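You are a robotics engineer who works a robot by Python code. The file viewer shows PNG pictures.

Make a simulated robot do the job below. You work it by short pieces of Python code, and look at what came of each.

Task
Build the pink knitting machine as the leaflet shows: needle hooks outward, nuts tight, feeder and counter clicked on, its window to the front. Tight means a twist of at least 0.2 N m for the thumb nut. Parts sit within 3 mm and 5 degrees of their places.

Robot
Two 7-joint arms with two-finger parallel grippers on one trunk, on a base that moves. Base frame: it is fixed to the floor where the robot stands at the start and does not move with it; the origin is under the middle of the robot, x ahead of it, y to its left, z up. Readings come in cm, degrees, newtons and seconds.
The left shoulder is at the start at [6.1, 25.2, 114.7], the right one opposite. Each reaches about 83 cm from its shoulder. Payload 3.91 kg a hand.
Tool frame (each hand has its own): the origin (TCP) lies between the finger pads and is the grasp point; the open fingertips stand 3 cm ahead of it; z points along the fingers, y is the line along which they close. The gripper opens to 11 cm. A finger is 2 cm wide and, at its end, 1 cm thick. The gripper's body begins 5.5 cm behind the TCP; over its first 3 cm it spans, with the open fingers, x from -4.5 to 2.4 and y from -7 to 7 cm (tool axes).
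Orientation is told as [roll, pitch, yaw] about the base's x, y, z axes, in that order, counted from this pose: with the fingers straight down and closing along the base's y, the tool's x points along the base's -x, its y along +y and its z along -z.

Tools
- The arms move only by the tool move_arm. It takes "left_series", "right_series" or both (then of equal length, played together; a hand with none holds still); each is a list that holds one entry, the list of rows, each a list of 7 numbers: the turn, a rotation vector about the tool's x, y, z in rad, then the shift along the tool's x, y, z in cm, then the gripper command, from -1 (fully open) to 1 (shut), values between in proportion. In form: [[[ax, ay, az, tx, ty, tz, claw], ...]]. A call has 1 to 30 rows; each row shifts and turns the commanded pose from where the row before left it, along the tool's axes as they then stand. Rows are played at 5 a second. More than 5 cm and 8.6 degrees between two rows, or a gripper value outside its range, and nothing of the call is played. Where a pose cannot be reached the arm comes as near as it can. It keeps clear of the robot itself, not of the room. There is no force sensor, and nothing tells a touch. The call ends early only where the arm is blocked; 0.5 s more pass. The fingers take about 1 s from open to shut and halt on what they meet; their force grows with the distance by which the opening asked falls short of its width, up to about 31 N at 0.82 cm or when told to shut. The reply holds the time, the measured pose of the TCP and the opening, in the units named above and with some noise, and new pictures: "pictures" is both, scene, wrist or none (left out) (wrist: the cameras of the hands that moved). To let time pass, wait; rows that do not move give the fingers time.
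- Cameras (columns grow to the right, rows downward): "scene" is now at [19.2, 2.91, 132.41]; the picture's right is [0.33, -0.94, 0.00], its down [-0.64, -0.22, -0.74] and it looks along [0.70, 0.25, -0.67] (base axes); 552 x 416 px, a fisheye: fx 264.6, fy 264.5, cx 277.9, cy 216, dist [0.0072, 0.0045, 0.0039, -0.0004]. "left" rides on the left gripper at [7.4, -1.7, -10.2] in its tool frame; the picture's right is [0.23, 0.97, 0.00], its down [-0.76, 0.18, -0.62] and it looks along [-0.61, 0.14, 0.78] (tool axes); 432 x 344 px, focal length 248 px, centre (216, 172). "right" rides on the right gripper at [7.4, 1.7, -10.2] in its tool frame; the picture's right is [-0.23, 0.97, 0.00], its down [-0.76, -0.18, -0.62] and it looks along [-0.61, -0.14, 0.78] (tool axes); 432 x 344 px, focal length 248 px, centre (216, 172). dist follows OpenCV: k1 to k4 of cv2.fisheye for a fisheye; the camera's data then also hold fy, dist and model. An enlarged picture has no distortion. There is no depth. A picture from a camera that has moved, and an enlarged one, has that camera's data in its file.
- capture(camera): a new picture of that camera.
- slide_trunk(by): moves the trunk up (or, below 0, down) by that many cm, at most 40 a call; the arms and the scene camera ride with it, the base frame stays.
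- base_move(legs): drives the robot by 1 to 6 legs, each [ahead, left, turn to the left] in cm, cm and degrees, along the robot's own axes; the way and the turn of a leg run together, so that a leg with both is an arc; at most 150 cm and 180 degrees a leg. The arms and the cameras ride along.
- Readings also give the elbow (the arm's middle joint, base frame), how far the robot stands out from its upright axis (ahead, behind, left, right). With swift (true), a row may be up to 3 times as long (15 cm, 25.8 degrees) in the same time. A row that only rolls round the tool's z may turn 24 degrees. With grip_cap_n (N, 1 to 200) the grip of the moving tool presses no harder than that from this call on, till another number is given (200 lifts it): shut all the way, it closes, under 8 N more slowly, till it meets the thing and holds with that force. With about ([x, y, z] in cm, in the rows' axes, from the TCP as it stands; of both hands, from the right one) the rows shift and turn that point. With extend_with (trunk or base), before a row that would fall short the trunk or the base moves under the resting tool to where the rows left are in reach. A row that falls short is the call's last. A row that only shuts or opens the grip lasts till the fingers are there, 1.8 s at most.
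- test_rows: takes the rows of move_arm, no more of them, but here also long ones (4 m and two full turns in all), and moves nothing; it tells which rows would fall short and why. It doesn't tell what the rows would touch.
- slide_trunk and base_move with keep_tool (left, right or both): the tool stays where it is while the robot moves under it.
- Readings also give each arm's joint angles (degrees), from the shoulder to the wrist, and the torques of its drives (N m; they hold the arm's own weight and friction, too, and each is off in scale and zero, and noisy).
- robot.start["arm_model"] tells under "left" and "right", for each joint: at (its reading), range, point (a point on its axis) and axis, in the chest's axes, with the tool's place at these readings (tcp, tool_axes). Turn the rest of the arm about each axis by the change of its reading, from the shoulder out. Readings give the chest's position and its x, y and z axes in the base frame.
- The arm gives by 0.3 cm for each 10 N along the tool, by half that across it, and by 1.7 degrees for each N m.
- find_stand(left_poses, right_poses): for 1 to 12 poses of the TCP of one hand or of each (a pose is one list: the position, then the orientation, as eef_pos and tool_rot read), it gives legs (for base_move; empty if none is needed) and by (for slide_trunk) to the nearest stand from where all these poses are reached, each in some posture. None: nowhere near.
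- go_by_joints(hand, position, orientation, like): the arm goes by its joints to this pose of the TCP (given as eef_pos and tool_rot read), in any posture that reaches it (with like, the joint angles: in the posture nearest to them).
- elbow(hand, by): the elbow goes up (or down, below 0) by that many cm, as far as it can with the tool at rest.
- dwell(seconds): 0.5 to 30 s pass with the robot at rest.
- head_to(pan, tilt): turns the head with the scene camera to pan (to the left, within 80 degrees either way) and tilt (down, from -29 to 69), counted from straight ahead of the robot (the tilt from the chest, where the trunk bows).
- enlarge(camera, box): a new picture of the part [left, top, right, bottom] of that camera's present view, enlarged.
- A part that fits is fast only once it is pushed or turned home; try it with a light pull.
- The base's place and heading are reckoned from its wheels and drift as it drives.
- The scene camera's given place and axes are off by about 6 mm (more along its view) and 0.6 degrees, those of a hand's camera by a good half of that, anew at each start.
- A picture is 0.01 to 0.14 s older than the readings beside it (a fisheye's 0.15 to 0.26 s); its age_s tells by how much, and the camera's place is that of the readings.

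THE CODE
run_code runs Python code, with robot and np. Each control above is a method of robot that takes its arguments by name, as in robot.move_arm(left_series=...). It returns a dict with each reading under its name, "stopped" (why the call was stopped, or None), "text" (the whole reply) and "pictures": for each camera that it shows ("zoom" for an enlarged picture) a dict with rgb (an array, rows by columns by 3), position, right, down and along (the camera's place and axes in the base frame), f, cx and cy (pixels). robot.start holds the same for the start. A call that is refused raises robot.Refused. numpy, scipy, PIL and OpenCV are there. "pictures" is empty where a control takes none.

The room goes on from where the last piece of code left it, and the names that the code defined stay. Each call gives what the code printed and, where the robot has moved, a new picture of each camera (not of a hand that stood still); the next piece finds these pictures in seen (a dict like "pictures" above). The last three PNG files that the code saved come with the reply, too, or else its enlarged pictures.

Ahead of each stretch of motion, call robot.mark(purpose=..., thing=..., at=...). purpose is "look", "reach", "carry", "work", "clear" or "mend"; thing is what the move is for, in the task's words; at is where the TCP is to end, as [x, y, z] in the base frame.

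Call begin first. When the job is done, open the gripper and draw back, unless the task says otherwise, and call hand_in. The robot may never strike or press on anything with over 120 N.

Request:
begin()

```text
The code runs in /workdir/runs/start0.
time: 0.0
left_eef_pos: [38.25, 34.74, 110.36]
left_tool_rot: [0.0, -0.1, 0.1]
left_grip_width: 10.99
left_joint angles: [6.3, 117.3, 34.2, 121.5, 118.2, -86.6, 43.4]
left_joint torques: [9.63, 9.09, 4.93, -3.23, -0.05, 0.14, -0.12]
left_elbow: [13.96, 54.02, 129.76]
right_eef_pos: [43.14, -1.58, 115.91]
right_tool_rot: [0.0, 0.0, 0.0]
right_grip_width: 10.99
right_joint angles: [139.3, 14.9, -83.9, 93.3, 113.8, -100.2, 81.8]
right_joint torques: [16.8, 1.61, 7.76, -3.22, -0.02, -0.02, -0.04]
right_elbow: [36.19, -30.86, 128.18]
trunk travel left (down, up): [-41.0, 10.4]
robot x, y, heading: [0.02, -0.06, 0.1]
stands out: [47.7, 28.7, 62.0, 37.0]
chest position: [4.36, 0.01, 115.53]
chest axes: [[0.9005, 0.0, -0.4348], [0.0, 1.0, 0.0], [0.4348, 0.0, 0.9005]]
head pan, tilt: [19.4, 42.4]
at 0 s; pictures: scene, right, left
```

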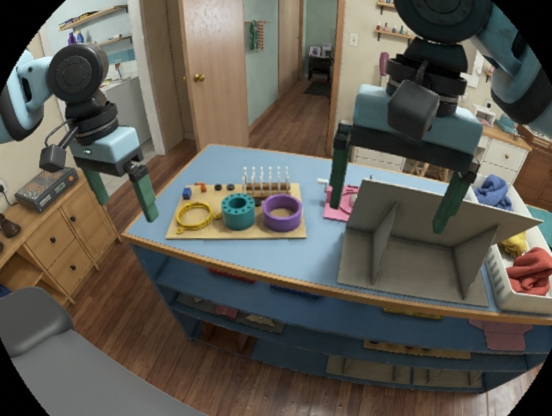

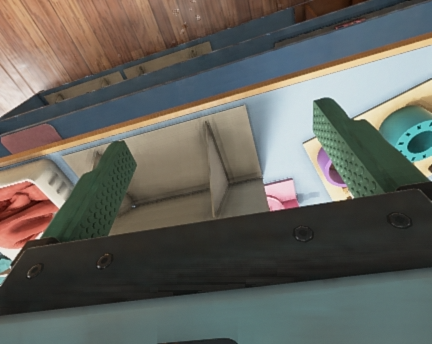

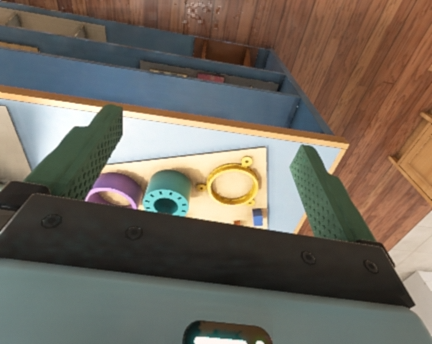

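```python
import numpy as np, cv2
from PIL import Image
print(robot.start.keys())
for k,v in robot.start.items():
    if k not in ('pictures','text'): print(k, v)
print({k:{kk:vv for kk,vv in v.items() if kk!='rgb'} for k,v in robot.start['pictures'].items()})
r=robot.enlarge(camera='scene', box=[160,140,320,260])
print(r['text'])
r=robot.enlarge(camera='scene', box=[300,150,420,240])
r=robot.enlarge(camera='scene', box=[320,150,552,330])
```

```text
dict_keys(['stopped', 'text', 'time', 'left_eef_pos', 'left_tool_rot', 'left_grip_width', 'left_joint angles', 'left_joint torques', 'left_elbow', 'right_eef_pos', 'right_tool_rot', 'right_grip_width', 'right_joint angles', 'right_joint torques', 'right_elbow', 'trunk travel left (down, up)', 'robot x, y, heading', 'stands out', 'chest position', 'chest axes', 'head pan, tilt', 'pictures', 'arm_model'])
stopped None
time 0.0
left_eef_pos [38.25, 34.74, 110.36]
left_tool_rot [0.0, -0.1, 0.1]
left_grip_width 10.99
left_joint angles [6.3, 117.3, 34.2, 121.5, 118.2, -86.6, 43.4]
left_joint torques [9.63, 9.09, 4.93, -3.23, -0.05, 0.14, -0.12]
left_elbow [13.96, 54.02, 129.76]
right_eef_pos [43.14, -1.58, 115.91]
right_tool_rot [0.0, 0.0, 0.0]
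right_grip_width 10.99
right_joint angles [139.3, 14.9, -83.9, 93.3, 113.8, -100.2, 81.8]
right_joint torques [16.8, 1.61, 7.76, -3.22, -0.02, -0.02, -0.04]
right_elbow [36.19, -30.86, 128.18]
trunk travel left (down, up) [-41.0, 10.4]
robot x, y, heading [0.02, -0.06, 0.1]
stands out [47.7, 28.7, 62.0, 37.0]
chest position [4.36, 0.01, 115.53]
chest axes [[0.9005, 0.0, -0.4348], [0.0, 1.0, 0.0], [0.4348, 0.0, 0.9005]]
head pan, tilt [19.4, 42.4]
arm_model {'left': {'at': [6.32, 117.35, 34.25, 121.51, 118.17, -86.6, 43.37], 'range': [[-66.0, 170.0], [-23.0, 147.0], [-147.0, 147.0], [2.0, 144.0], [-164.0, 164.0], [-115.0, 115.0], [-172.0, 172.0]], 'point': [[2.0, 18.2, 0.0], [2.0, 25.2, 0.0], [1.5, 34.07, 4.56], [2.62, 53.98, 16.96], [10.37, 49.12, 21.63], [24.58, 34.82, 27.12], [26.97, 34.82, 22.16]], 'axis': [[0.0, -1.0, 0.0], [0.9939, 0.0, 0.1101], [0.0506, -0.8882, -0.4566], [0.6402, 0.3797, -0.6678], [-0.68, 0.6846, -0.2626], [-0.6174, -0.7278, -0.2987], [-0.4353, -0.0003, 0.9003]], 'slides': [False, False, False, False, False, False, False], 'tcp': [32.85, 34.83, 10.01], 'tool_axes': [[-0.9003, -0.0013, -0.4353], [-0.0012, 1.0, -0.0003], [0.4353, 0.0003, -0.9003]]}, 'right': {'at': [139.34, 14.88, -83.92, 93.28, 113.8, -100.18, 81.78], 'range': [[-66.0, 170.0], [-23.0, 147.0], [-147.0, 147.0], [2.0, 144.0], [-164.0, 164.0], [-115.0, 115.0], [-172.0, 172.0]], 'point': [[2.0, -18.2, 0.0], [2.0, -25.2, 0.0], [8.29, -27.76, 7.32], [23.22, -30.86, 25.19], [25.61, -21.89, 29.59], [26.65, -1.54, 34.2], [29.04, -1.54, 29.24]], 'axis': [[0.0, -1.0, 0.0], [0.7586, 0.0, -0.6516], [0.6297, -0.2568, 0.7331], [-0.772, -0.1023, 0.6273], [0.0499, 0.9741, 0.2203], [0.8913, -0.143, 0.4303], [0.4348, 0.0, -0.9005]], 'slides': [False, False, False, False, False, False, False], 'tcp': [34.91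, -1.54, 17.09], 'tool_axes': [[-0.9005, 0.0001, -0.4348], [0.0001, 1.0, 0.0001], [0.4348, 0.0, -0.9005]]}}
{'scene': {'position': array([ 19.2 ,   2.91, 132.41]), 'right': array([ 0.3321, -0.9432,  0.    ]), 'down': array([-0.636 , -0.224 , -0.7384]), 'along': array([ 0.6965,  0.2453, -0.6743]), 'f': 264.6, 'cx': 277.9, 'cy': 216.0, 'fy': 264.5, 'dist': array([ 0.0072,  0.0045,  0.0039, -0.0004]), 'model': 'fisheye', 'age_s': 0.194}, 'right': {'position': array([3.5800e+01, 7.0000e-02, 1.2611e+02]), 'right': array([2.267e-01, 9.739e-01, 9.000e-04]), 'down': array([ 0.7616, -0.1779,  0.6231]), 'along': array([ 0.6071, -0.1405, -0.7822]), 'f': 247.8, 'cx': 216.0, 'cy': 172.0, 'age_s': 0.128}, 'left': {'position': array([ 30.97,  33.03, 120.38]), 'right': array([-2.298e-01,  9.733e-01, -6.000e-04]), 'down': array([0.7601, 0.1798, 0.6245]), 'along': array([ 0.6079,  0.1431, -0.781 ]), 'f': 247.8, 'cx': 216.0, 'cy': 172.0, 'age_s': 0.106}}
3.18 times; it has an f, cx and cy of its own
at 0 s; pictures: 002_zoom.png, 003_zoom.png, 004_zoom.png
```

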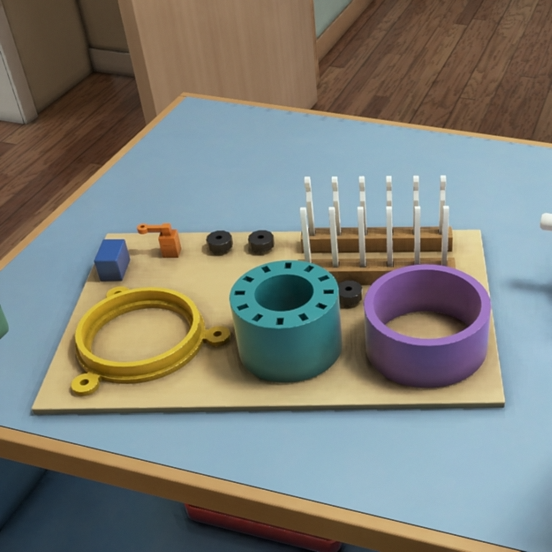

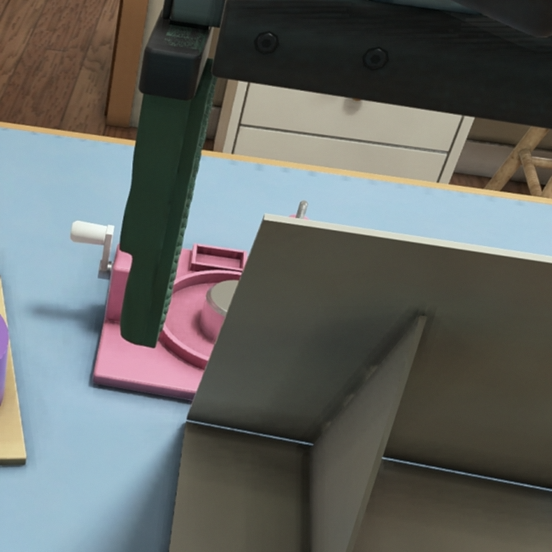

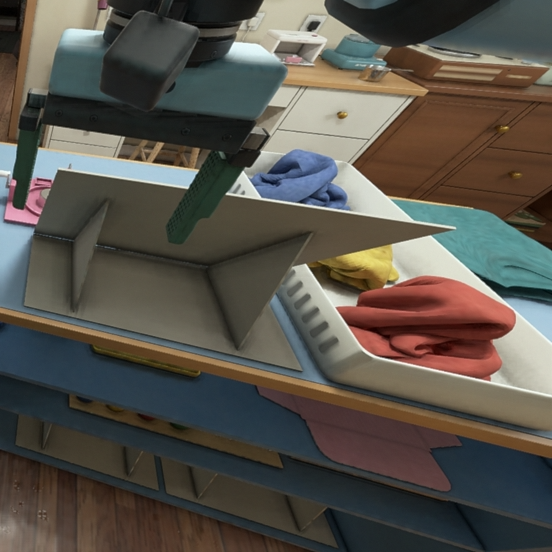

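```python
def ray(p,u,v):
    if p.get('model')=='fisheye':
        pts=np.array([[[u,v]]],float)
        K=np.array([[p['f'],0,p['cx']],[0,p.get('fy',p['f']),p['cy']],[0,0,1]])
        x,y=cv2.fisheye.undistortPoints(pts,K,np.array(p['dist'],float))[0,0]
    else:
        x=(u-p['cx'])/p['f']; y=(v-p['cy'])/p.get('fy',p['f'])
    d=x*np.array(p['right'])+y*np.array(p['down'])+np.array(p['along'])
    return np.array(p['position'],float), d/np.linalg.norm(d)
def onz(p,u,v,z):
    o,d=ray(p,u,v); return o+d*(z-o[2])/d[2]
def proj(p,X):
    X=np.array(X,float); q=X-np.array(p['position'])
    c=np.array([q@p['right'],q@p['down'],q@p['along']])
    if p.get('model')=='fisheye':
        r=np.hypot(c[0],c[1]); th=np.arctan2(r,c[2]); k=p['dist']
        td=th*(1+k[0]*th**2+k[1]*th**4+k[2]*th**6+k[3]*th**8)
        s=td/max(r,1e-9)
        return np.array([p['cx']+p['f']*c[0]*s,p['cy']+p['fy']*c[1]*s])
    return np.array([p['cx']+p['f']*c[0]/c[2],p['cy']+p.get('fy',p['f'])*c[1]/c[2]])
def tri(obs):
    A=np.zeros((3,3));b=np.zeros(3);rs=[]
    for p,u,v in obs:
        o,d=ray(p,u,v);M=np.eye(3)-np.outer(d,d);A+=M;b+=M@o;rs.append((o,d))
    X=np.linalg.solve(A,b)
    return X,[round(float(np.linalg.norm(np.cross(X-o,d))),2) for o,d in rs]
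np.set_printoptions(precision=2,suppress=True,linewidth=160)
P={}
def zoom(cam,box,name=None):
    r=robot.enlarge(camera=cam,box=[int(round(b)) for b in box]); p=r['pictures']['zoom']
    if name: P[name]=p
    return p
def save(p,fn):
    Image.fromarray(np.asarray(p['rgb'] if isinstance(p,dict) else p).astype(np.uint8)).save(fn)
S0=robot.start['pictures']
p=zoom('left',[120,120,300,260],'l0')
p=zoom('scene',[160,140,320,260],'s0')
p=zoom('right',[230,80,432,240],'r0')
print({k:v for k,v in p.items() if k!='rgb'}, p['rgb'].shape)
```

```text
{'position': array([ 35.8 ,   0.07, 126.11]), 'right': array([0.23, 0.97, 0.  ]), 'down': array([ 0.76, -0.18,  0.62]), 'along': array([ 0.61, -0.14, -0.78]), 'f': 530.0, 'cx': -29.9, 'cy': 197.7, 'age_s': 0.128} (344, 432, 3)
at 0 s; pictures: 005_zoom.png, 006_zoom.png, 007_zoom.png
```

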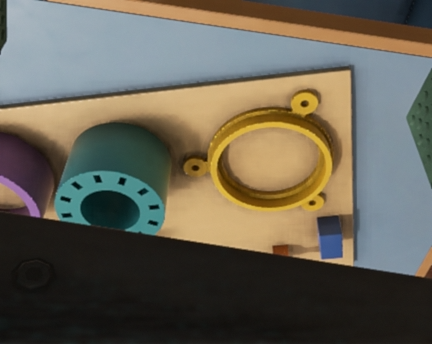

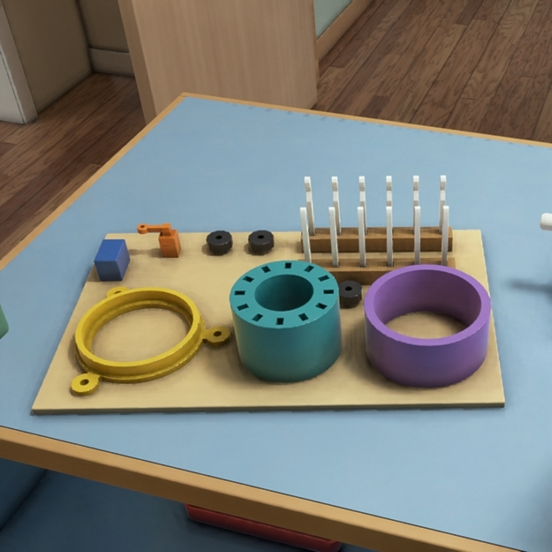

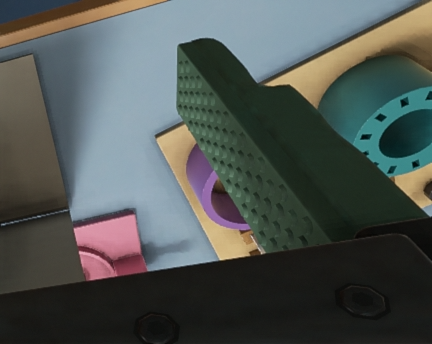

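```python
print(tri([(P['l0'],352,68),(P['s0'],33,410)]))
print(tri([(P['r0'],156,134),(P['s0'],504,403)]))
print(tri([(P['l0'],304,102),(P['s0'],85,382)]))
print(tri([(S0['left'],348,143),(S0['scene'],121,236)]))
for z in (76,78,80):
  print(z,[onz(S0['scene'],u,v,z) for u,v in [(121,236),(210,144),(330,158),(480,308),(340,285),(488,306)]])
```

```text
(array([53.31, 48.12, 80.97]), [0.17, 0.17])
(array([67.75, 11.93, 80.  ]), [0.12, 0.12])
(array([56.62, 45.12, 82.07]), [0.14, 0.14])
(array([48.39, 61.95, 81.82]), [0.45, 0.45])
76 [array([51.21, 68.71, 76.  ]), array([115.16,  71.4 ,  76.  ]), array([120.03,  14.54,  76.  ]), array([ 60.45, -41.73,  76.  ]), array([58.19, -0.07, 76.  ]), array([ 61.65, -44.89,  76.  ])]
78 [array([50.08, 66.38, 78.  ]), array([111.75,  68.97,  78.  ]), array([116.45,  14.13,  78.  ]), array([ 58.99, -40.15,  78.  ]), array([56.81,  0.03, 78.  ]), array([ 60.14, -43.2 ,  78.  ])]
80 [array([48.94, 64.05, 80.  ]), array([108.35,  66.54,  80.  ]), array([112.88,  13.72,  80.  ]), array([ 57.53, -38.56,  80.  ]), array([55.43,  0.14, 80.  ]), array([ 58.64, -41.5 ,  80.  ])]
at 0 s; pictures: none, as the robot has not moved
```

```python
s=S0['scene']
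for n,(u,v) in dict(dresser_foot1=(75,302),dresser_foot2=(113,235),door_bottom=(190,150),door2=(165,150),table_foot=(190,342),table_foot2=(480,392),grey1=(100,358),grey2=(200,412),cab=(370,172)).items():
    print(n,onz(s,u,v,0), onz(s,u,v,45))
zoom('scene',[0,100,230,416]); zoom('scene',[60,0,340,200]); zoom('scene',[300,20,552,230])
```

```text
dresser_foot1 [ 31.99 149.48   0.  ] [27.64 99.67 45.  ]
dresser_foot2 [ 92.3  165.49   0.  ] [ 67.45 110.23  45.  ]
door_bottom [225.93 178.93   0.  ] [155.67 119.11  45.  ]
door2 [218.97 210.73   0.  ] [151.08 140.1   45.  ]
table_foot [47.81 62.03  0.  ] [38.09 41.94 45.  ]
table_foot2 [ 59.77 -97.85   0.  ] [ 45.98 -63.61  45.  ]
grey1 [ 13.17 105.27   0.  ] [15.22 70.48 45.  ]
grey2 [16.67 40.35  0.  ] [17.53 27.63 45.  ]
cab [244.91 -11.83   0.  ] [168.2   -6.82  45.  ]
at 0 s; pictures: 008_zoom.png, 009_zoom.png, 010_zoom.png
```

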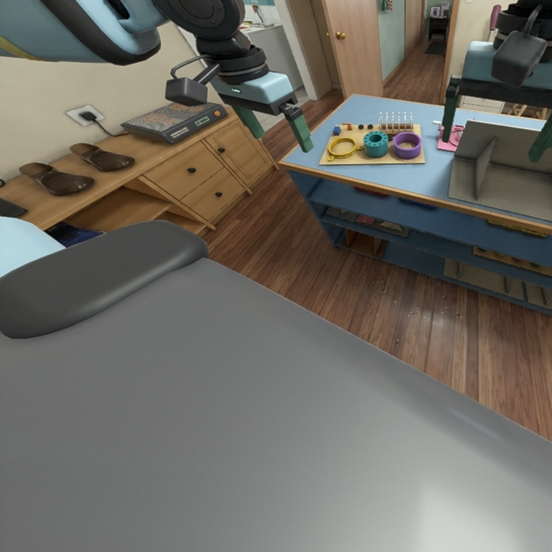

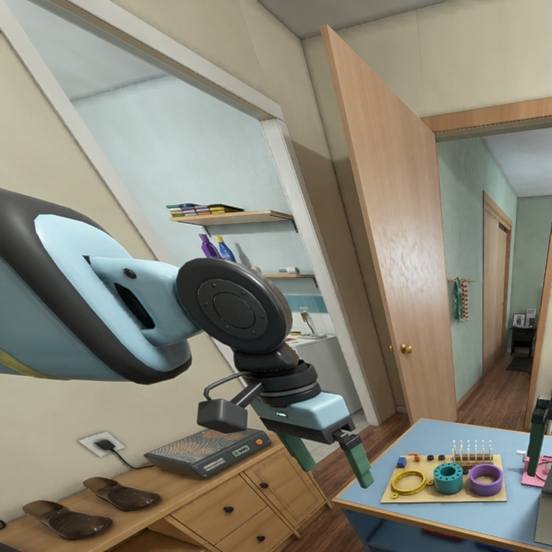

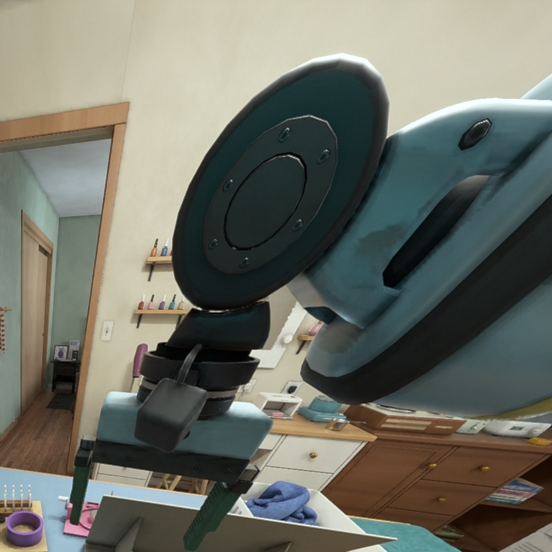

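```python
zoom('scene',[236,160,296,210],'s1'); zoom('scene',[176,170,240,235],'s2'); zoom('scene',[215,180,310,240],'s3')
```

```text
at 0 s; pictures: 011_zoom.png, 012_zoom.png, 013_zoom.png
```

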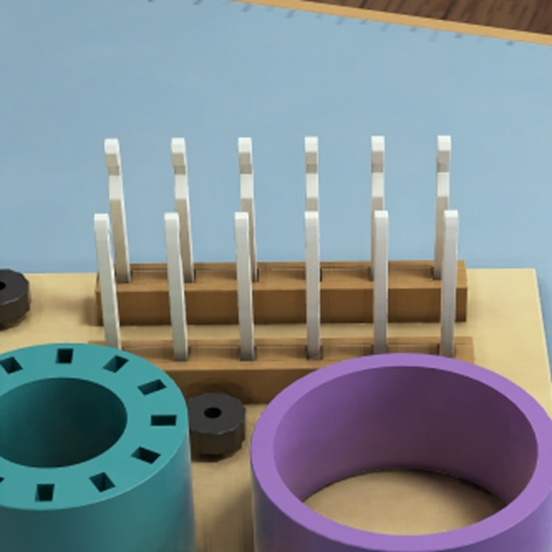

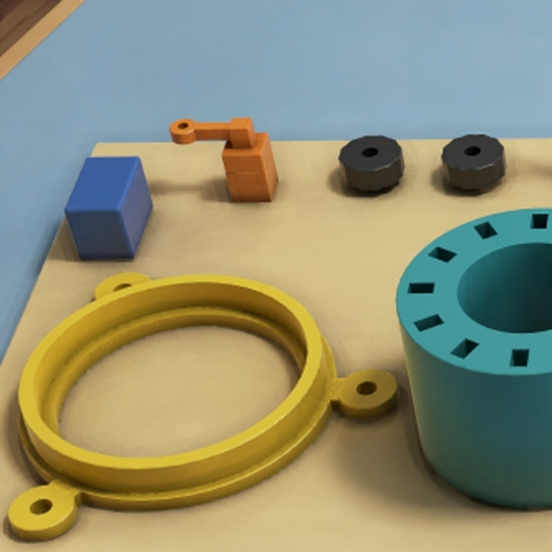

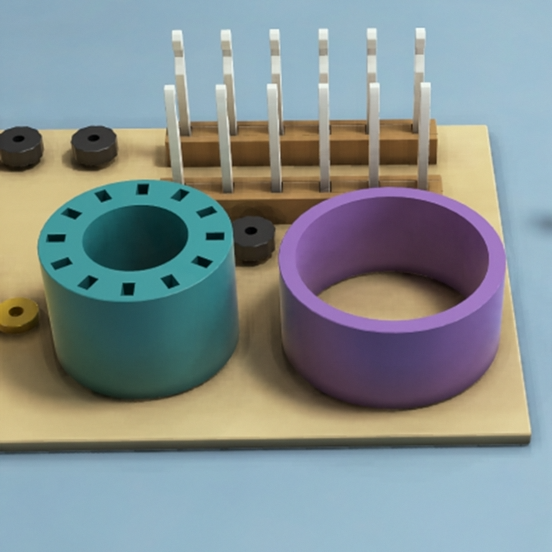

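```python
p=zoom('scene',[300,150,420,240],'s4')
for n,(u,v),z in [('base_near_left',(93,385),80.3),('board_bot_left',(187,421),80.6),('hub',(240,295),84),('pocket',(218,255),82)]:
    print(n,onz(p,u,v,z))
for z in (96,98,100,102,104,106): print(z,onz(p,265,216,z), onz(S0['scene'],526,220,z))
print(onz(S0['scene'],340,285,80.5),onz(S0['scene'],488,306,80.5),onz(S0['scene'],346,229,80.5))
print(tri([(P['s4'],187,421),(P['r0'],69,210)]))
print(tri([(P['s4'],93,380),(P['r0'],134,210)]))
zoom('right',[0,80,280,260],'r1')
```

```text
base_near_left [76.03  8.99 80.3 ]
board_bot_left [74.27  2.04 80.6 ]
hub [85.2   0.37 84.  ]
pocket [92.63  2.53 82.  ]
96 [77.27  0.45 96.  ] [ 78.56 -50.68  96.  ]
98 [74.08  0.59 98.  ] [ 75.3  -47.74  98.  ]
100 [ 70.89   0.72 100.  ] [ 72.04 -44.79 100.  ]
102 [ 67.7    0.86 102.  ] [ 68.78 -41.85 102.  ]
104 [ 64.51   0.99 104.  ] [ 65.52 -38.91 104.  ]
106 [ 61.32   1.13 106.  ] [ 62.26 -35.96 106.  ]
[55.08  0.16 80.5 ] [ 58.26 -41.08  80.5 ] [74.07  1.87 80.5 ]
(array([78.61,  2.21, 76.67]), [0.27, 0.27])
(array([78.51,  9.51, 78.72]), [0.25, 0.25])
at 0 s; pictures: 014_zoom.png, 015_zoom.png
```

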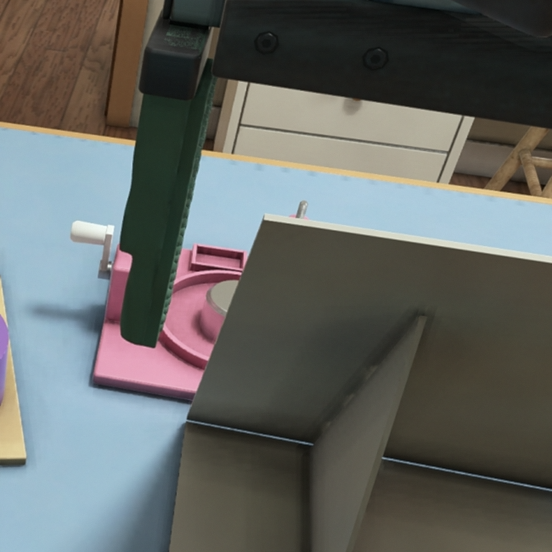

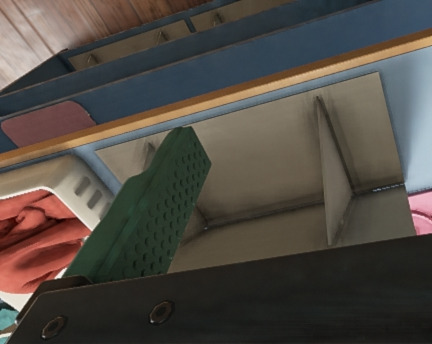

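```python
p=P['s0']
for n,(u,v),z in [('yellow',(139,330),82),('teal',(285,292),87.5),('purple',(428,301),85.5),('nut1',(219,237),81.7),('nut2',(261,237),81.7),('nut3',(348,288),81.7),('feeder',(170,240),82),('counter',(112,248),83.5),('needleNL',(308,265),82.5),('needleNR',(445,265),82.5),('needleFL',(311,235),82.5),('needleFR',(442,235),82.5)]:
    print(n,onz(p,u,v,z))
def fs(**k):
    try:
        r=robot.find_stand(**k); print(k, '->', r['text'])
    except Exception as e: print('ERR',e)
fs(left_poses=[[87,0,92,0,0,0]])
fs(left_poses=[[95,0,86,0,0,0]])
fs(left_poses=[[87,0,100,0,0,0],[87,0,88,0,0,0],[80,25,90,0,0,0]])
fs(left_poses=[[120,25,88,0,0,0]])
fs(left_poses=[[70,25,88,0,0,0]])
fs(left_poses=[[75,25,88,0,0,0]])
fs(left_poses=[[80,25,88,0,0,0]])
fs(left_poses=[[85,25,88,0,0,0]])
```

```text
yellow [63.59 44.49 82.  ]
teal [66.89 31.08 87.5 ]
purple [72.01 20.16 85.5 ]
nut1 [78.8  44.94 81.7 ]
nut2 [80.22 40.89 81.7 ]
nut3 [75.58 29.33 81.7 ]
feeder [76.34 49.11 82.  ]
counter [71.63 52.35 83.5 ]
needleNL [76.65 33.91 82.5 ]
needleNR [81.04 21.43 82.5 ]
needleFL [81.24 35.69 82.5 ]
needleFR [85.63 23.23 82.5 ]
{'left_poses': [[87, 0, 92, 0, 0, 0]]} -> legs: [[22.5, -15.0, 0.0], [0.0, 0.0, -15.0]]
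by: -10.0
{'left_poses': [[95, 0, 86, 0, 0, 0]]} -> legs: [[22.5, 0.0, 0.0], [0.0, 0.0, -60.0]]
by: 0.0
{'left_poses': [[87, 0, 100, 0, 0, 0], [87, 0, 88, 0, 0, 0], [80, 25, 90, 0, 0, 0]]} -> legs: [[22.5, 0.0, 0.0], [0.0, 0.0, -30.0]]
by: 0.0
{'left_poses': [[120, 25, 88, 0, 0, 0]]} -> legs: None
by: None
{'left_poses': [[70, 25, 88, 0, 0, 0]]} -> legs: [[15.0, 0.0, 0.0]]
by: 0.0
{'left_poses': [[75, 25, 88, 0, 0, 0]]} -> legs: [[22.5, 0.0, 0.0]]
by: 0.0
{'left_poses': [[80, 25, 88, 0, 0, 0]]} -> legs: [[22.5, 0.0, 0.0]]
by: -10.0
{'left_poses': [[85, 25, 88, 0, 0, 0]]} -> legs: [[22.5, 0.0, 0.0], [0.0, 0.0, -15.0]]
by: 0.0
at 0 s; pictures: scene
```

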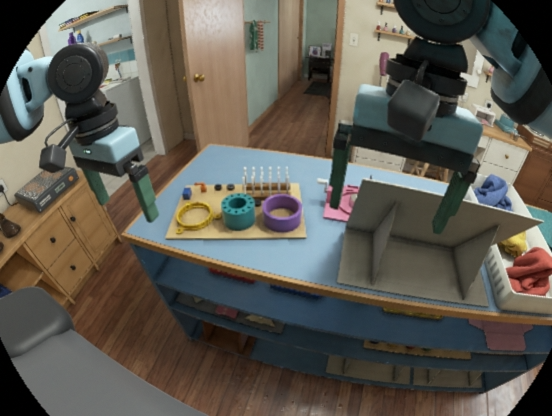

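```python
from scipy.spatial.transform import Rotation as Rot
R0=np.diag([-1.,1,-1])
def rpy2R(rpy): return Rot.from_euler('xyz',rpy,degrees=True).as_matrix()@R0
def R2rpy(R): return Rot.from_matrix(R@R0).as_euler('xyz',degrees=True)
st=robot.start
def rel_row(p0,Ra,p1,Rb,g):
    return list(map(float,list(Rot.from_matrix(Ra.T@Rb).as_rotvec())+list(Ra.T@(np.array(p1)-np.array(p0)))+[g]))
p0=np.array(st['left_eef_pos']);Ra=rpy2R(st['left_tool_rot'])
for x in (58,62,65,68,71):
    r=robot.test_rows(left_series=[[rel_row(p0,Ra,[x,25,88],rpy2R([0,0,0]),-1)]])
    print(x,r['text'])
print(r.keys())
```

```text
58 every row is in reach
62 left hand would fall short: row 1 (row 1: joint 1, 2 at its end (1 is at the shoulder); short by 0.6 cm and 0.0 degrees; another posture of the arm reaches the last pose; with extend_with the robot looks for a place from which the rows are in reach)
65 left hand would fall short: row 1 (row 1: joint 1, 2 at its end (1 is at the shoulder); short by 3.5 cm and 0.0 degrees; another posture of the arm reaches the last pose; with extend_with the robot looks for a place from which the rows are in reach)
68 left hand would fall short: row 1 (row 1: joint 1, 2 at its end (1 is at the shoulder); short by 6.6 cm and 0.0 degrees; another posture of the arm reaches the last pose; with extend_with the robot looks for a place from which the rows are in reach)
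71 left hand would fall short: row 1 (row 1: joint 1, 2 at its end (1 is at the shoulder); short by 9.6 cm and 0.0 degrees; the last pose is in reach with the trunk moved by -5.0 cm; with extend_with the robot looks for a place from which the rows are in reach)
dict_keys(['stopped', 'text', 'left hand would fall short', 'pictures'])
at 0 s; pictures: scene
```

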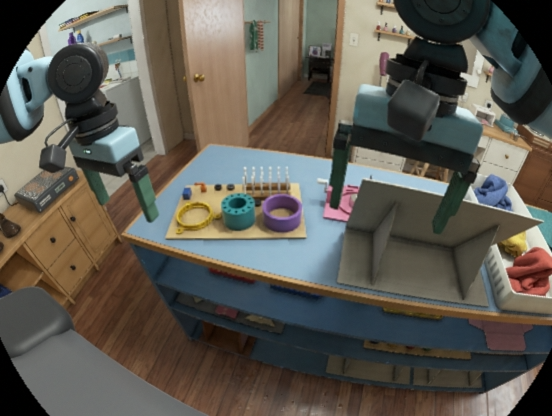

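```python
p=zoom('scene',[40,170,190,340],'w1'); p2=zoom('scene',[100,50,260,230],'w2'); p3=zoom('scene',[240,80,400,200],'w3')
for z in (90,100,110): print(onz(S0['scene'],198,77,z))
```

```text
[194.85 131.26  90.  ]
[153.43 101.   100.  ]
[112.01  70.73 110.  ]
at 0 s; pictures: 031_zoom.png, 032_zoom.png, 033_zoom.png
```

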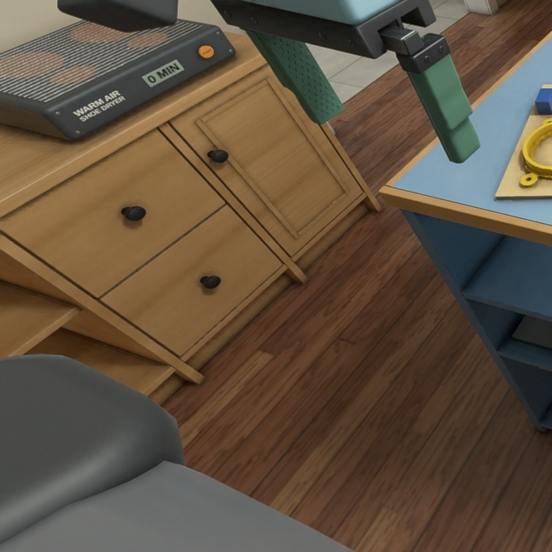

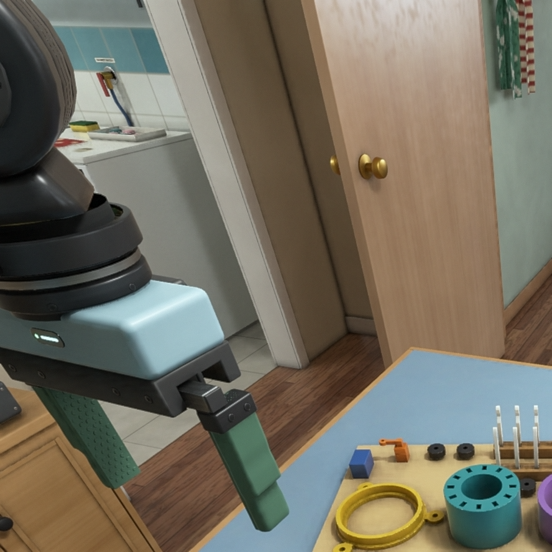

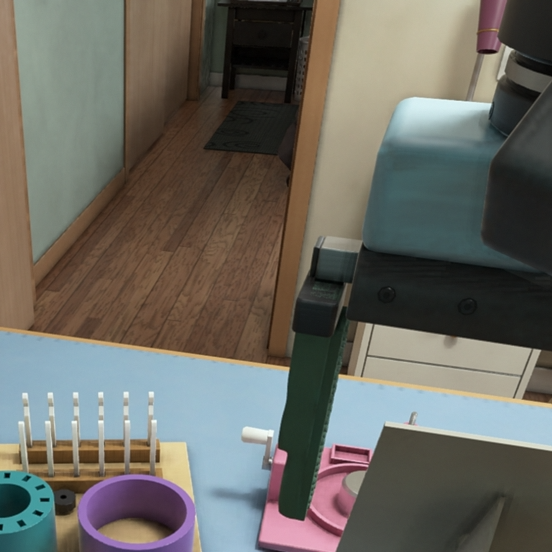

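```python
for u,v in [(200,381),(303,281),(379,211),(541,431)]: print(onz(P['w1'],u,v,0))
print('table corner',onz(P['w1'],381,190,80))
for u,v in [(305,367),(347,333)]: print(onz(P['w2'],u,v,0))
for z in (90,95,100): print('knob',onz(P['w2'],375,167,z),'edge',onz(P['w2'],350,165,z))
print('door edge at table corner',onz(P['w2'],393,360,0),onz(P['w2'],393,360,40))
print('table far corner',onz(P['w2'],411,349,80))
print('jamb',onz(P['w3'],272,362,0),onz(P['w3'],35,290,0), 'far edge',onz(P['w3'],0,328,80),onz(P['w3'],550,402,80))
```

```text
[ 30.77 148.59   0.  ]
[ 60.81 150.46   0.  ]
[ 88.74 150.98   0.  ]
[48.93 61.88  0.  ]
table corner [49.68 64.21 80.  ]
[210.78 200.93   0.  ]
[247.16 203.73   0.  ]
knob [191.57 127.19  90.  ] edge [191.26 135.93  90.  ]
knob [171.25 112.54  95.  ] edge [170.97 120.25  95.  ]
knob [150.93  97.89 100.  ] edge [150.69 104.57 100.  ]
door edge at table corner [230.13 166.27   0.  ] [166.41 116.92  40.  ]
table far corner [107.66  66.71  80.  ]
jamb [254.77  33.28   0.  ] [278.53 130.31   0.  ] far edge [109.05  52.98  80.  ] [114.2  -19.23  80.  ]
at 0 s; pictures: none, as the robot has not moved
```

```python
p=zoom('scene',[60,0,340,200],'w4')
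def onplane(p,u,v,X0,n):
    o,d=ray(p,u,v); n=np.array(n,float); return o+d*((np.array(X0)-o)@n)/(d@n)
n=np.array([170.4,7.6,0]);n/=np.linalg.norm(n)
h=onplane(p,436,138,[254.8,33.3,0],n); print('hinge top',h)
print('free top',onz(p,328,27,h[2]), np.linalg.norm(onz(p,328,27,h[2])-h))
print(onplane(p,551,125,[254.8,33.3,0],n))
```

```text
hinge top [251.11 116.12 198.4 ]
free top [160.49 111.16 198.4 ] 90.75038548253575
[254.34  43.55 197.23]
at 0 s; pictures: 034_zoom.png
```

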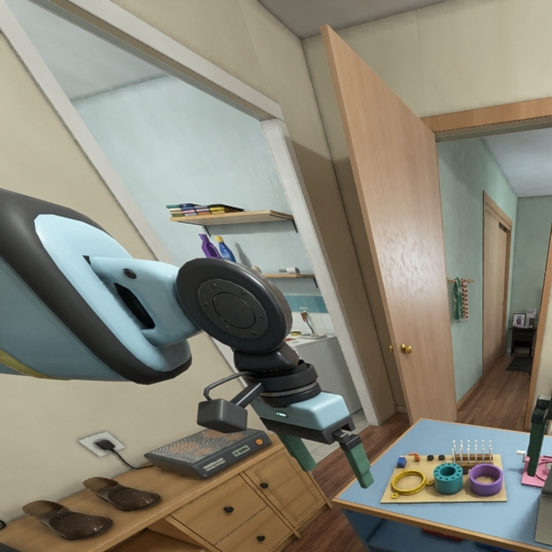

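```python
import re
for x in (69,70,72,73,74,75,76,78,80,82,85):
    r=robot.test_rows(left_series=[[rel_row(p0,Ra,[x,25,88],rpy2R([0,0,0]),-1)]])
    print(x,r['text'].split('degrees;')[1][:140])
for u,v in [(381,190)]: print(onz(P['w1'],u,v,80))
p=P['s0']
for u,v in [(0,428),(250,482),(500,543)]: print('edge',onz(p,u,v,80),onz(p,u,v,79))
p=zoom('scene',[150,260,450,416],'w5')
```

```text
69  another posture of the arm reaches the last pose; with extend_with the robot looks for a place from which the rows are in reach)
70  another posture of the arm reaches the last pose; with extend_with the robot looks for a place from which the rows are in reach)
72  the last pose is in reach with the trunk moved by -10.0 cm; with extend_with the robot looks for a place from which the rows are in reach)
73  the last pose is in reach with the trunk moved by -20.0 cm; with extend_with the robot looks for a place from which the rows are in reach)
74  no clear posture reaches the last pose from here; it does with the base 10.0 cm ahead and 0.0 to the left; it does with the tool turned by 
75  no clear posture reaches the last pose from here; it does with the base 10.0 cm ahead and 0.0 to the left; with extend_with the robot looks
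76  no clear posture reaches the last pose from here; it does with the base 10.0 cm ahead and 0.0 to the left and the trunk moved by -15.0; wit
78  no clear posture reaches the last pose from here; it does with the base 10.0 cm ahead and 0.0 to the left and the trunk moved by -15.0; wit
80  no clear posture reaches the last pose from here; it does with the base 20.0 cm ahead and 0.0 to the left; with extend_with the robot looks
82  no clear posture reaches the last pose from here; it does with the base 20.0 cm ahead and 0.0 to the left; with extend_with the robot looks
85  no clear posture reaches the last pose from here; it does with the base 20.0 cm ahead and 0.0 to the left; with extend_with the robot looks
[49.68 64.21 80.  ]
edge [51.19 50.21 80.  ] [51.8  51.11 79.  ]
edge [53.07 28.23 80.  ] [53.72 28.72 79.  ]
edge [54.17  8.55 80.  ] [54.84  8.65 79.  ]
at 0 s; pictures: scene, 046_zoom.png
```

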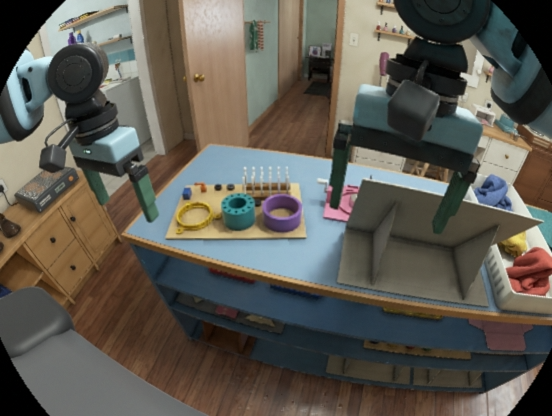

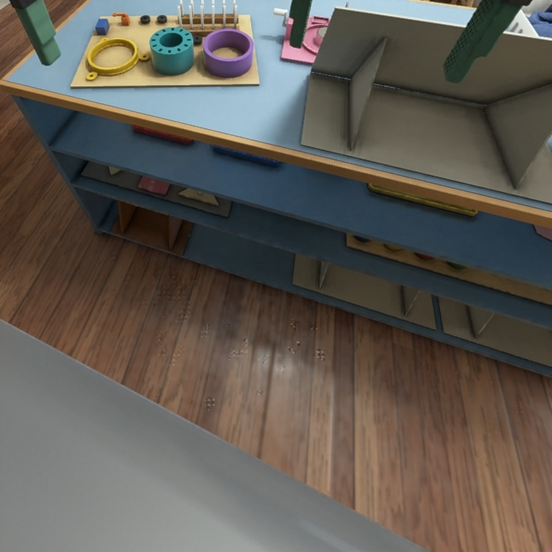

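```python
for u,v in [(100,238),(300,295),(500,360)]: print('foot',onz(P['w5'],u,v,0))
fs(right_poses=[[87,0,100,0,0,0],[87,0,88,0,0,0],[80,30,90,0,0,20],[64,44,84,0,0,20],[72,52,84,0,0,20]])
fs(right_poses=[[90,0,88,0,0,0],[72,52,84,0,0,20]])
fs(right_poses=[[90,0,88,0,0,0]])
fs(right_poses=[[94,2,86,0,0,0],[72,52,84,0,0,20]])
fs(right_poses=[[93,10,88,0,0,0]])
fs(right_poses=[[93,20,88,0,0,0]])
fs(right_poses=[[97,20,88,0,0,0]])
```

```text
foot [47.78 60.67  0.  ]
foot [ 54.71 -11.55   0.  ]
foot [ 58.29 -69.67   0.  ]
{'right_poses': [[87, 0, 100, 0, 0, 0], [87, 0, 88, 0, 0, 0], [80, 30, 90, 0, 0, 20], [64, 44, 84, 0, 0, 20], [72, 52, 84, 0, 0, 20]]} -> legs: [[15.0, 22.5, 0.0], [0.0, 0.0, 60.0]]
by: 0.0
{'right_poses': [[90, 0, 88, 0, 0, 0], [72, 52, 84, 0, 0, 20]]} -> legs: [[22.5, 15.0, 0.0], [0.0, 0.0, 60.0]]
by: 0.0
{'right_poses': [[90, 0, 88, 0, 0, 0]]} -> legs: [[22.5, 7.5, 0.0], [0.0, 0.0, 30.0]]
by: 0.0
{'right_poses': [[94, 2, 86, 0, 0, 0], [72, 52, 84, 0, 0, 20]]} -> legs: [[22.5, 15.0, 0.0], [0.0, 0.0, 60.0]]
by: 0.0
{'right_poses': [[93, 10, 88, 0, 0, 0]]} -> legs: [[22.5, 22.5, 0.0], [0.0, 0.0, 30.0]]
by: -10.0
{'right_poses': [[93, 20, 88, 0, 0, 0]]} -> legs: [[22.5, 7.5, 0.0], [0.0, 0.0, 60.0]]
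by: 0.0
{'right_poses': [[97, 20, 88, 0, 0, 0]]} -> legs: [[22.5, 15.0, 0.0], [0.0, 0.0, 60.0]]
by: 0.0
at 0 s; pictures: scene
```

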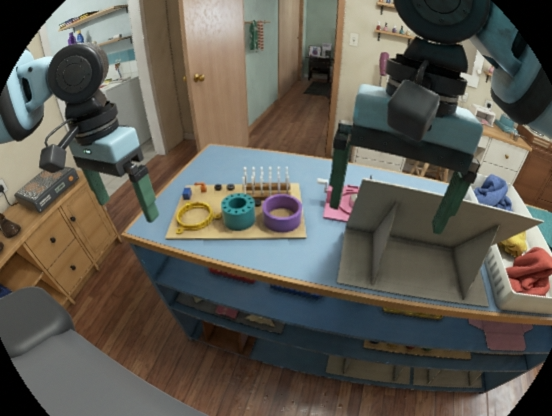

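```python
from scipy.optimize import least_squares
AM=st['arm_model']
def chest_of(r): return np.array(r['chest position'],float), np.array(r['chest axes'],float).T
def fk(hand,q,chest):
    m=AM[hand]; R=np.eye(3); t=np.zeros(3); pts=[]
    for i in range(7):
        a=np.array(m['axis'][i],float);a/=np.linalg.norm(a);p=np.array(m['point'][i],float)
        pts.append(R@p+t)
        Ri=Rot.from_rotvec(a*np.radians(q[i]-m['at'][i])).as_matrix()
        t=t+R@(p-Ri@p); R=R@Ri
    c,C=chest
    return c+C@(R@np.array(m['tcp'])+t), C@R@np.array(m['tool_axes']).T, np.array([c+C@x for x in pts])
ch0=chest_of(st)
print(fk('right',st['right_joint angles'],ch0))
def Rz(a): return Rot.from_euler('z',a,degrees=True).as_matrix()
def chest_at(x,y,h): return np.array([x,y,0])+Rz(h)@ch0[0], Rz(h)@ch0[1]
def ik(hand,pos,R,chest,q0,w=0.01):
    rg=np.array(AM[hand]['range']); q0=np.clip(q0,rg[:,0]+.01,rg[:,1]-.01)
    def f(q):
        p,Rq,_=fk(hand,q,chest)
        return np.r_[p-pos,30*Rot.from_matrix(R.T@Rq).as_rotvec(),w*(q-q0)]
    s=least_squares(f,q0,bounds=(rg[:,0],rg[:,1]),xtol=1e-4,ftol=1e-5)
    return s.x,np.linalg.norm(s.fun[:6])
for b in [(20,28,30),(20,28,40),(20,26,50)]:
    ch=chest_at(*b); print(b, fk('right',st['right_joint angles'],ch)[2][1])
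    for t in [(72,20,88),(87,0,90),(87,0,102),(94,2,86),(93,-6,90),(82,28,92),(64,44,84),(72,52,84)]:
        q,e=ik('right',np.array(t,float),rpy2R([0,0,0]),ch,np.array(st['right_joint angles']))
        print('  ',t,q.round(0),round(e,2),fk('right',q,ch)[2][3].round(0))
```

```text
(array([ 43.22,  -1.54, 115.72]), array([[-1.,  0., -0.],
       [ 0.,  1., -0.],
       [ 0.,  0., -1.]]), array([[  6.16, -18.19, 114.66],
       [  6.16, -25.19, 114.66],
       [ 15.01, -27.75, 118.51],
       [ 36.23, -30.86, 128.1 ],
       [ 40.3 , -21.89, 131.02],
       [ 43.24,  -1.54, 134.72],
       [ 43.23,  -1.54, 129.22]]))
(20, 28, 30) [ 37.93   9.27 114.66]
   (72, 20, 88) [ 116.   69. -105.  122.   82.  -78.   83.] 0.02 [ 66.  -9. 114.]
   (87, 0, 90) [ 119.   82. -104.   88.   91.  -80.   36.] 0.02 [ 61. -15. 114.]
   (87, 0, 102) [130.  82. -95.  88.  92. -99.  36.] 0.02 [ 61. -15. 116.]
   (94, 2, 86) [ 112.   67. -103.   65.   96.  -74.   27.] 0.02 [ 66.  -9. 113.]
   (93, -6, 90) [ 117.   76. -103.   64.   95.  -80.   18.] 0.02 [ 63. -13. 114.]
   (82, 28, 92) [ 119.   51. -101.   94.   92.  -81.   72.] 0.01 [ 70.  -0. 115.]
   (64, 44, 84) [ 111.   25. -104.  102.   82.  -75.  109.] 0.02 [ 71.  15. 111.]
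   (72, 52, 84) [ 111.   12. -104.   70.   90.  -75.   89.] 0.01 [ 68.  22. 111.]
(20, 28, 40) [ 40.91  12.66 114.66]
   (72, 20, 88) [ 117.   86. -106.  129.   80.  -78.   84.] 0.03 [ 66.  -9. 114.]
   (87, 0, 90) [ 120.  100. -103.   94.   89.  -81.   34.] 0.02 [ 60. -15. 114.]
   (87, 0, 102) [ 129.   99.  -90.   94.   89. -103.   34.] 0.02 [ 61. -14. 114.]
   (94, 2, 86) [ 115.   85. -107.   73.   95.  -73.   27.] 0.02 [ 66.  -9. 114.]
   (93, -6, 90) [ 120.   93. -104.   71.   93.  -80.   18.] 0.02 [ 63. -12. 114.]
   (82, 28, 92) [ 120.   69. -102.  104.   90.  -82.   76.] 0.02 [ 72.  -1. 115.]
   (64, 44, 84) [ 110.   39. -104.  112.   79.  -76.  115.] 0.03 [ 74.  16. 111.]
   (72, 52, 84) [ 111.   28. -104.   84.   88.  -74.   97.] 0.01 [ 73.  22. 112.]
(20, 26, 50) [ 43.26  14.53 114.66]
   (72, 20, 88) [ 116.  101. -107.  135.   78.  -79.   85.] 0.03 [ 66. -10. 114.]
   (87, 0, 90) [ 119.  115. -101.   98.   87.  -82.   34.] 0.03 [ 60. -14. 113.]
   (87, 0, 102) [ 128.  114.  -86.   98.   87. -106.   34.] 0.02 [ 61. -14. 113.]
   (94, 2, 86) [ 117.  101. -108.   79.   93.  -73.   28.] 0.02 [ 67.  -9. 114.]
   (93, -6, 90) [ 120.  109. -102.   76.   91.  -82.   18.] 0.02 [ 63. -12. 113.]
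   (82, 28, 92) [ 121.   83. -102.  111.   88.  -83.   78.] 0.02 [ 73.  -1. 115.]
   (64, 44, 84) [ 109.   50. -104.  119.   77.  -76.  120.] 0.03 [ 76.  17. 111.]
   (72, 52, 84) [ 112.   41. -104.   92.   86.  -74.  103.] 0.02 [ 76.  23. 112.]
at 0 s; pictures: none, as the robot has not moved
```

```python
robot.mark(purpose='reach',thing='parts of the knitting machine',at=[55,54,116])
r=robot.base_move(legs=[[22.5,20.0,40]])
print(r['text'])
```

```text
time: 2.8
left_eef_pos: [18.06, 78.02, 110.22]
left_tool_rot: [0.0, 0.0, 42.2]
left_grip_width: 10.99
left_joint angles: [6.3, 117.4, 34.2, 121.5, 118.2, -86.6, 43.4]
left_joint torques: [9.36, 9.22, 5.31, -3.25, -0.04, 0.13, -0.15]
left_elbow: [-12.92, 75.92, 129.85]
right_eef_pos: [46.05, 54.47, 115.87]
right_tool_rot: [0.0, 0.0, 42.3]
right_grip_width: 10.99
right_joint angles: [139.3, 14.9, -83.9, 93.3, 113.8, -100.2, 81.8]
right_joint torques: [16.41, 1.2, 8.04, -3.59, -0.02, -0.08, -0.02]
right_elbow: [60.59, 27.9, 128.12]
trunk travel left (down, up): [-41.0, 10.4]
robot x, y, heading: [12.91, 26.34, 42.7]
stands out: [47.7, 28.7, 62.0, 36.9]
chest position: [16.29, 29.43, 115.55]
chest axes: [[0.6666, 0.6052, -0.4352], [-0.6724, 0.7402, -0.0005], [0.3218, 0.293, 0.9003]]
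head pan, tilt: [19.4, 42.4]
at 3 s; pictures: scene, right, left
```

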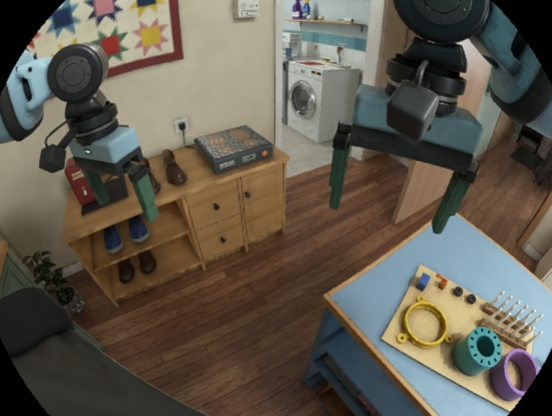

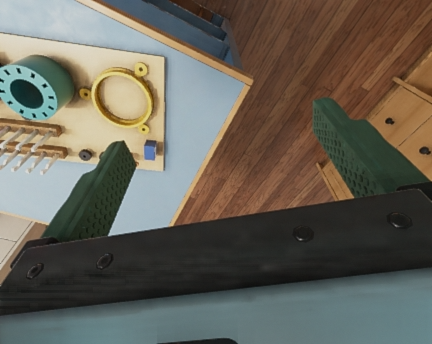

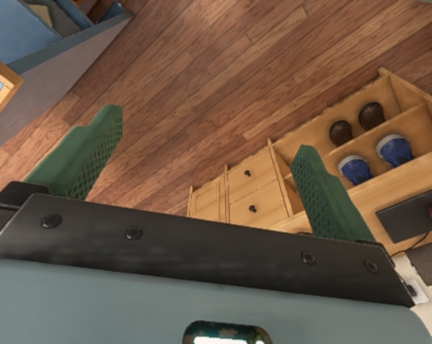

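```python
A1=dict(seen)
robot.mark(purpose='look',thing='knitting machine and its parts',at=[46,54.5,116])
r=robot.head_to(pan=-55,tilt=45)
print(r['text']); A2=r['pictures']['scene']; print({k:v for k,v in A2.items() if k!='rgb'})
print(onz(A1['scene'],324,296,80),onz(A1['scene'],306,384,0))
print(tri([(A1['scene'],324,296),(A1['right'],253,82)]))
```

```text
time: 4.7
left_eef_pos: [18.06, 77.97, 110.26]
left_tool_rot: [0.0, 0.0, 42.2]
left_grip_width: 10.99
left_joint angles: [6.3, 117.3, 34.2, 121.5, 118.2, -86.6, 43.4]
left_joint torques: [9.44, 9.09, 5.34, -3.13, -0.07, 0.14, -0.14]
left_elbow: [-12.92, 75.92, 129.85]
right_eef_pos: [46.06, 54.43, 115.88]
right_tool_rot: [0.0, 0.0, 42.4]
right_grip_width: 10.99
right_joint angles: [139.3, 14.9, -83.9, 93.3, 113.8, -100.2, 81.8]
right_joint torques: [16.86, 1.72, 8.02, -3.57, -0.02, -0.1, -0.04]
right_elbow: [60.59, 27.9, 128.12]
trunk travel left (down, up): [-41.0, 10.4]
robot x, y, heading: [12.92, 26.36, 42.7]
stands out: [47.7, 28.7, 62.0, 37.0]
chest position: [16.3, 29.38, 115.55]
chest axes: [[0.6664, 0.6056, -0.4348], [-0.6725, 0.7401, 0.0], [0.3218, 0.2924, 0.9005]]
head pan, tilt: [-55.0, 44.9]
{'position': array([ 29.58,  31.98, 132.03]), 'right': array([-0.22, -0.98,  0.  ]), 'down': array([-0.69,  0.16, -0.71]), 'along': array([ 0.69, -0.16, -0.71]), 'f': 264.6, 'cx': 277.9, 'cy': 216.0, 'fy': 264.5, 'dist': array([ 0.01,  0.  ,  0.  , -0.  ]), 'model': 'fisheye', 'age_s': 0.188}
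[49.04 63.36 80.  ] [49.65 58.31  0.  ]
(array([50.85, 65.26, 75.83]), [0.18, 0.18])
at 5 s; pictures: scene
```

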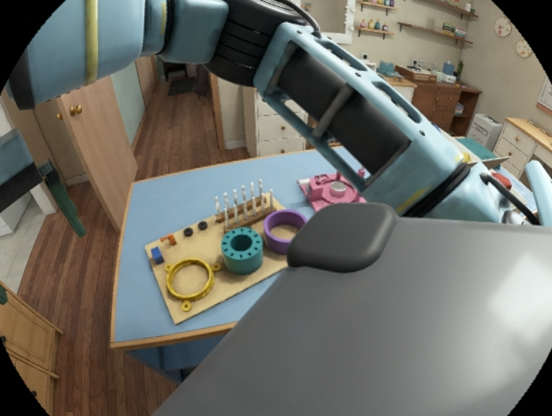

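```python
for u,v in [(155,415),(220,340),(290,262),(289,248),(300,228),(320,207),(350,203),(390,205),(400,217),(500,222)]:
    o,d=ray(A2,u,v); print((u,v),'rel az %.0f dep %.0f'%(np.degrees(np.arctan2(d[1],d[0]))-42.7,-np.degrees(np.arcsin(d[2]))))
for b in [(21,24,25),(21,26,30),(21,28,28),(21,22,22)]:
    cam=np.array([b[0],b[1],0])+Rz(b[2])@np.array([16.3,-6.9,132])
    sh=np.array([b[0],b[1],0])+Rz(b[2])@np.array([6.1,-25.2,114.7])
    print(b,cam,sh)
    for t in [(87,0,89),(87,0,81),(82,-5,88),(80,8,81),(94,2,82),(72,20,81),(72,52,83),(76.3,49,83)]:
        d=np.array(t)-cam; print('   ',t,'az %.0f dep %.0f dist %.0f'%(np.degrees(np.arctan2(d[1],d[0]))-b[2],-np.degrees(np.arctan2(d[2],np.hypot(*d[:2]))),np.hypot(*(np.array(t)-sh)[:2])))
p=zoom('scene',[290,160,375,225],'m0')
p=zoom('scene',[140,175,310,330],'t0')
p=zoom('right',[0,30,180,180],'t1')
```

```text
(155, 415) rel az 36 dep 66
(220, 340) rel az -21 dep 69
(290, 262) rel az -60 dep 55
(289, 248) rel az -59 dep 52
(300, 228) rel az -63 dep 47
(320, 207) rel az -68 dep 42
(350, 203) rel az -76 dep 40
(390, 205) rel az -87 dep 38
(400, 217) rel az -91 dep 39
(500, 222) rel az -113 dep 29
(21, 24, 25) [ 38.69  24.64 132.  ] [ 37.18   3.74 114.7 ]
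    (87, 0, 89) az -52 dep 38 dist 50
    (87, 0, 81) az -52 dep 43 dist 50
    (82, -5, 88) az -59 dep 40 dist 46
    (80, 8, 81) az -47 dep 49 dist 43
    (94, 2, 82) az -47 dep 40 dist 57
    (72, 20, 81) az -33 dep 57 dist 38
    (72, 52, 83) az 14 dep 49 dist 60
    (76.3, 49, 83) az 8 dep 48 dist 60
(21, 26, 30) [ 38.57  28.17 132.  ] [ 38.88   7.23 114.7 ]
    (87, 0, 89) az -60 dep 38 dist 49
    (87, 0, 81) az -60 dep 42 dist 49
    (82, -5, 88) az -67 dep 39 dist 45
    (80, 8, 81) az -56 dep 48 dist 41
    (94, 2, 82) az -55 dep 39 dist 55
    (72, 20, 81) az -44 dep 56 dist 35
    (72, 52, 83) az 5 dep 50 dist 56
    (76.3, 49, 83) az -1 dep 49 dist 56
(21, 28, 28) [ 38.63  29.56 132.  ] [ 38.22   8.61 114.7 ]
    (87, 0, 89) az -59 dep 37 dist 50
    (87, 0, 81) az -59 dep 42 dist 50
    (82, -5, 88) az -67 dep 38 dist 46
    (80, 8, 81) az -56 dep 48 dist 42
    (94, 2, 82) az -54 dep 39 dist 56
    (72, 20, 81) az -44 dep 56 dist 36
    (72, 52, 83) az 6 dep 51 dist 55
    (76.3, 49, 83) az -1 dep 49 dist 56
(21, 22, 22) [ 38.7   21.71 132.  ] [ 36.1    0.92 114.7 ]
    (87, 0, 89) az -46 dep 39 dist 51
    (87, 0, 81) az -46 dep 44 dist 51
    (82, -5, 88) az -54 dep 41 dist 46
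    (80, 8, 81) az -40 dep 50 dist 44
    (94, 2, 82) az -42 dep 40 dist 58
    (72, 20, 81) az -25 dep 57 dist 41
    (72, 52, 83) az 20 dep 47 dist 62
    (76.3, 49, 83) az 14 dep 47 dist 63
at 5 s; pictures: 060_zoom.png, 061_zoom.png, 062_zoom.png
```

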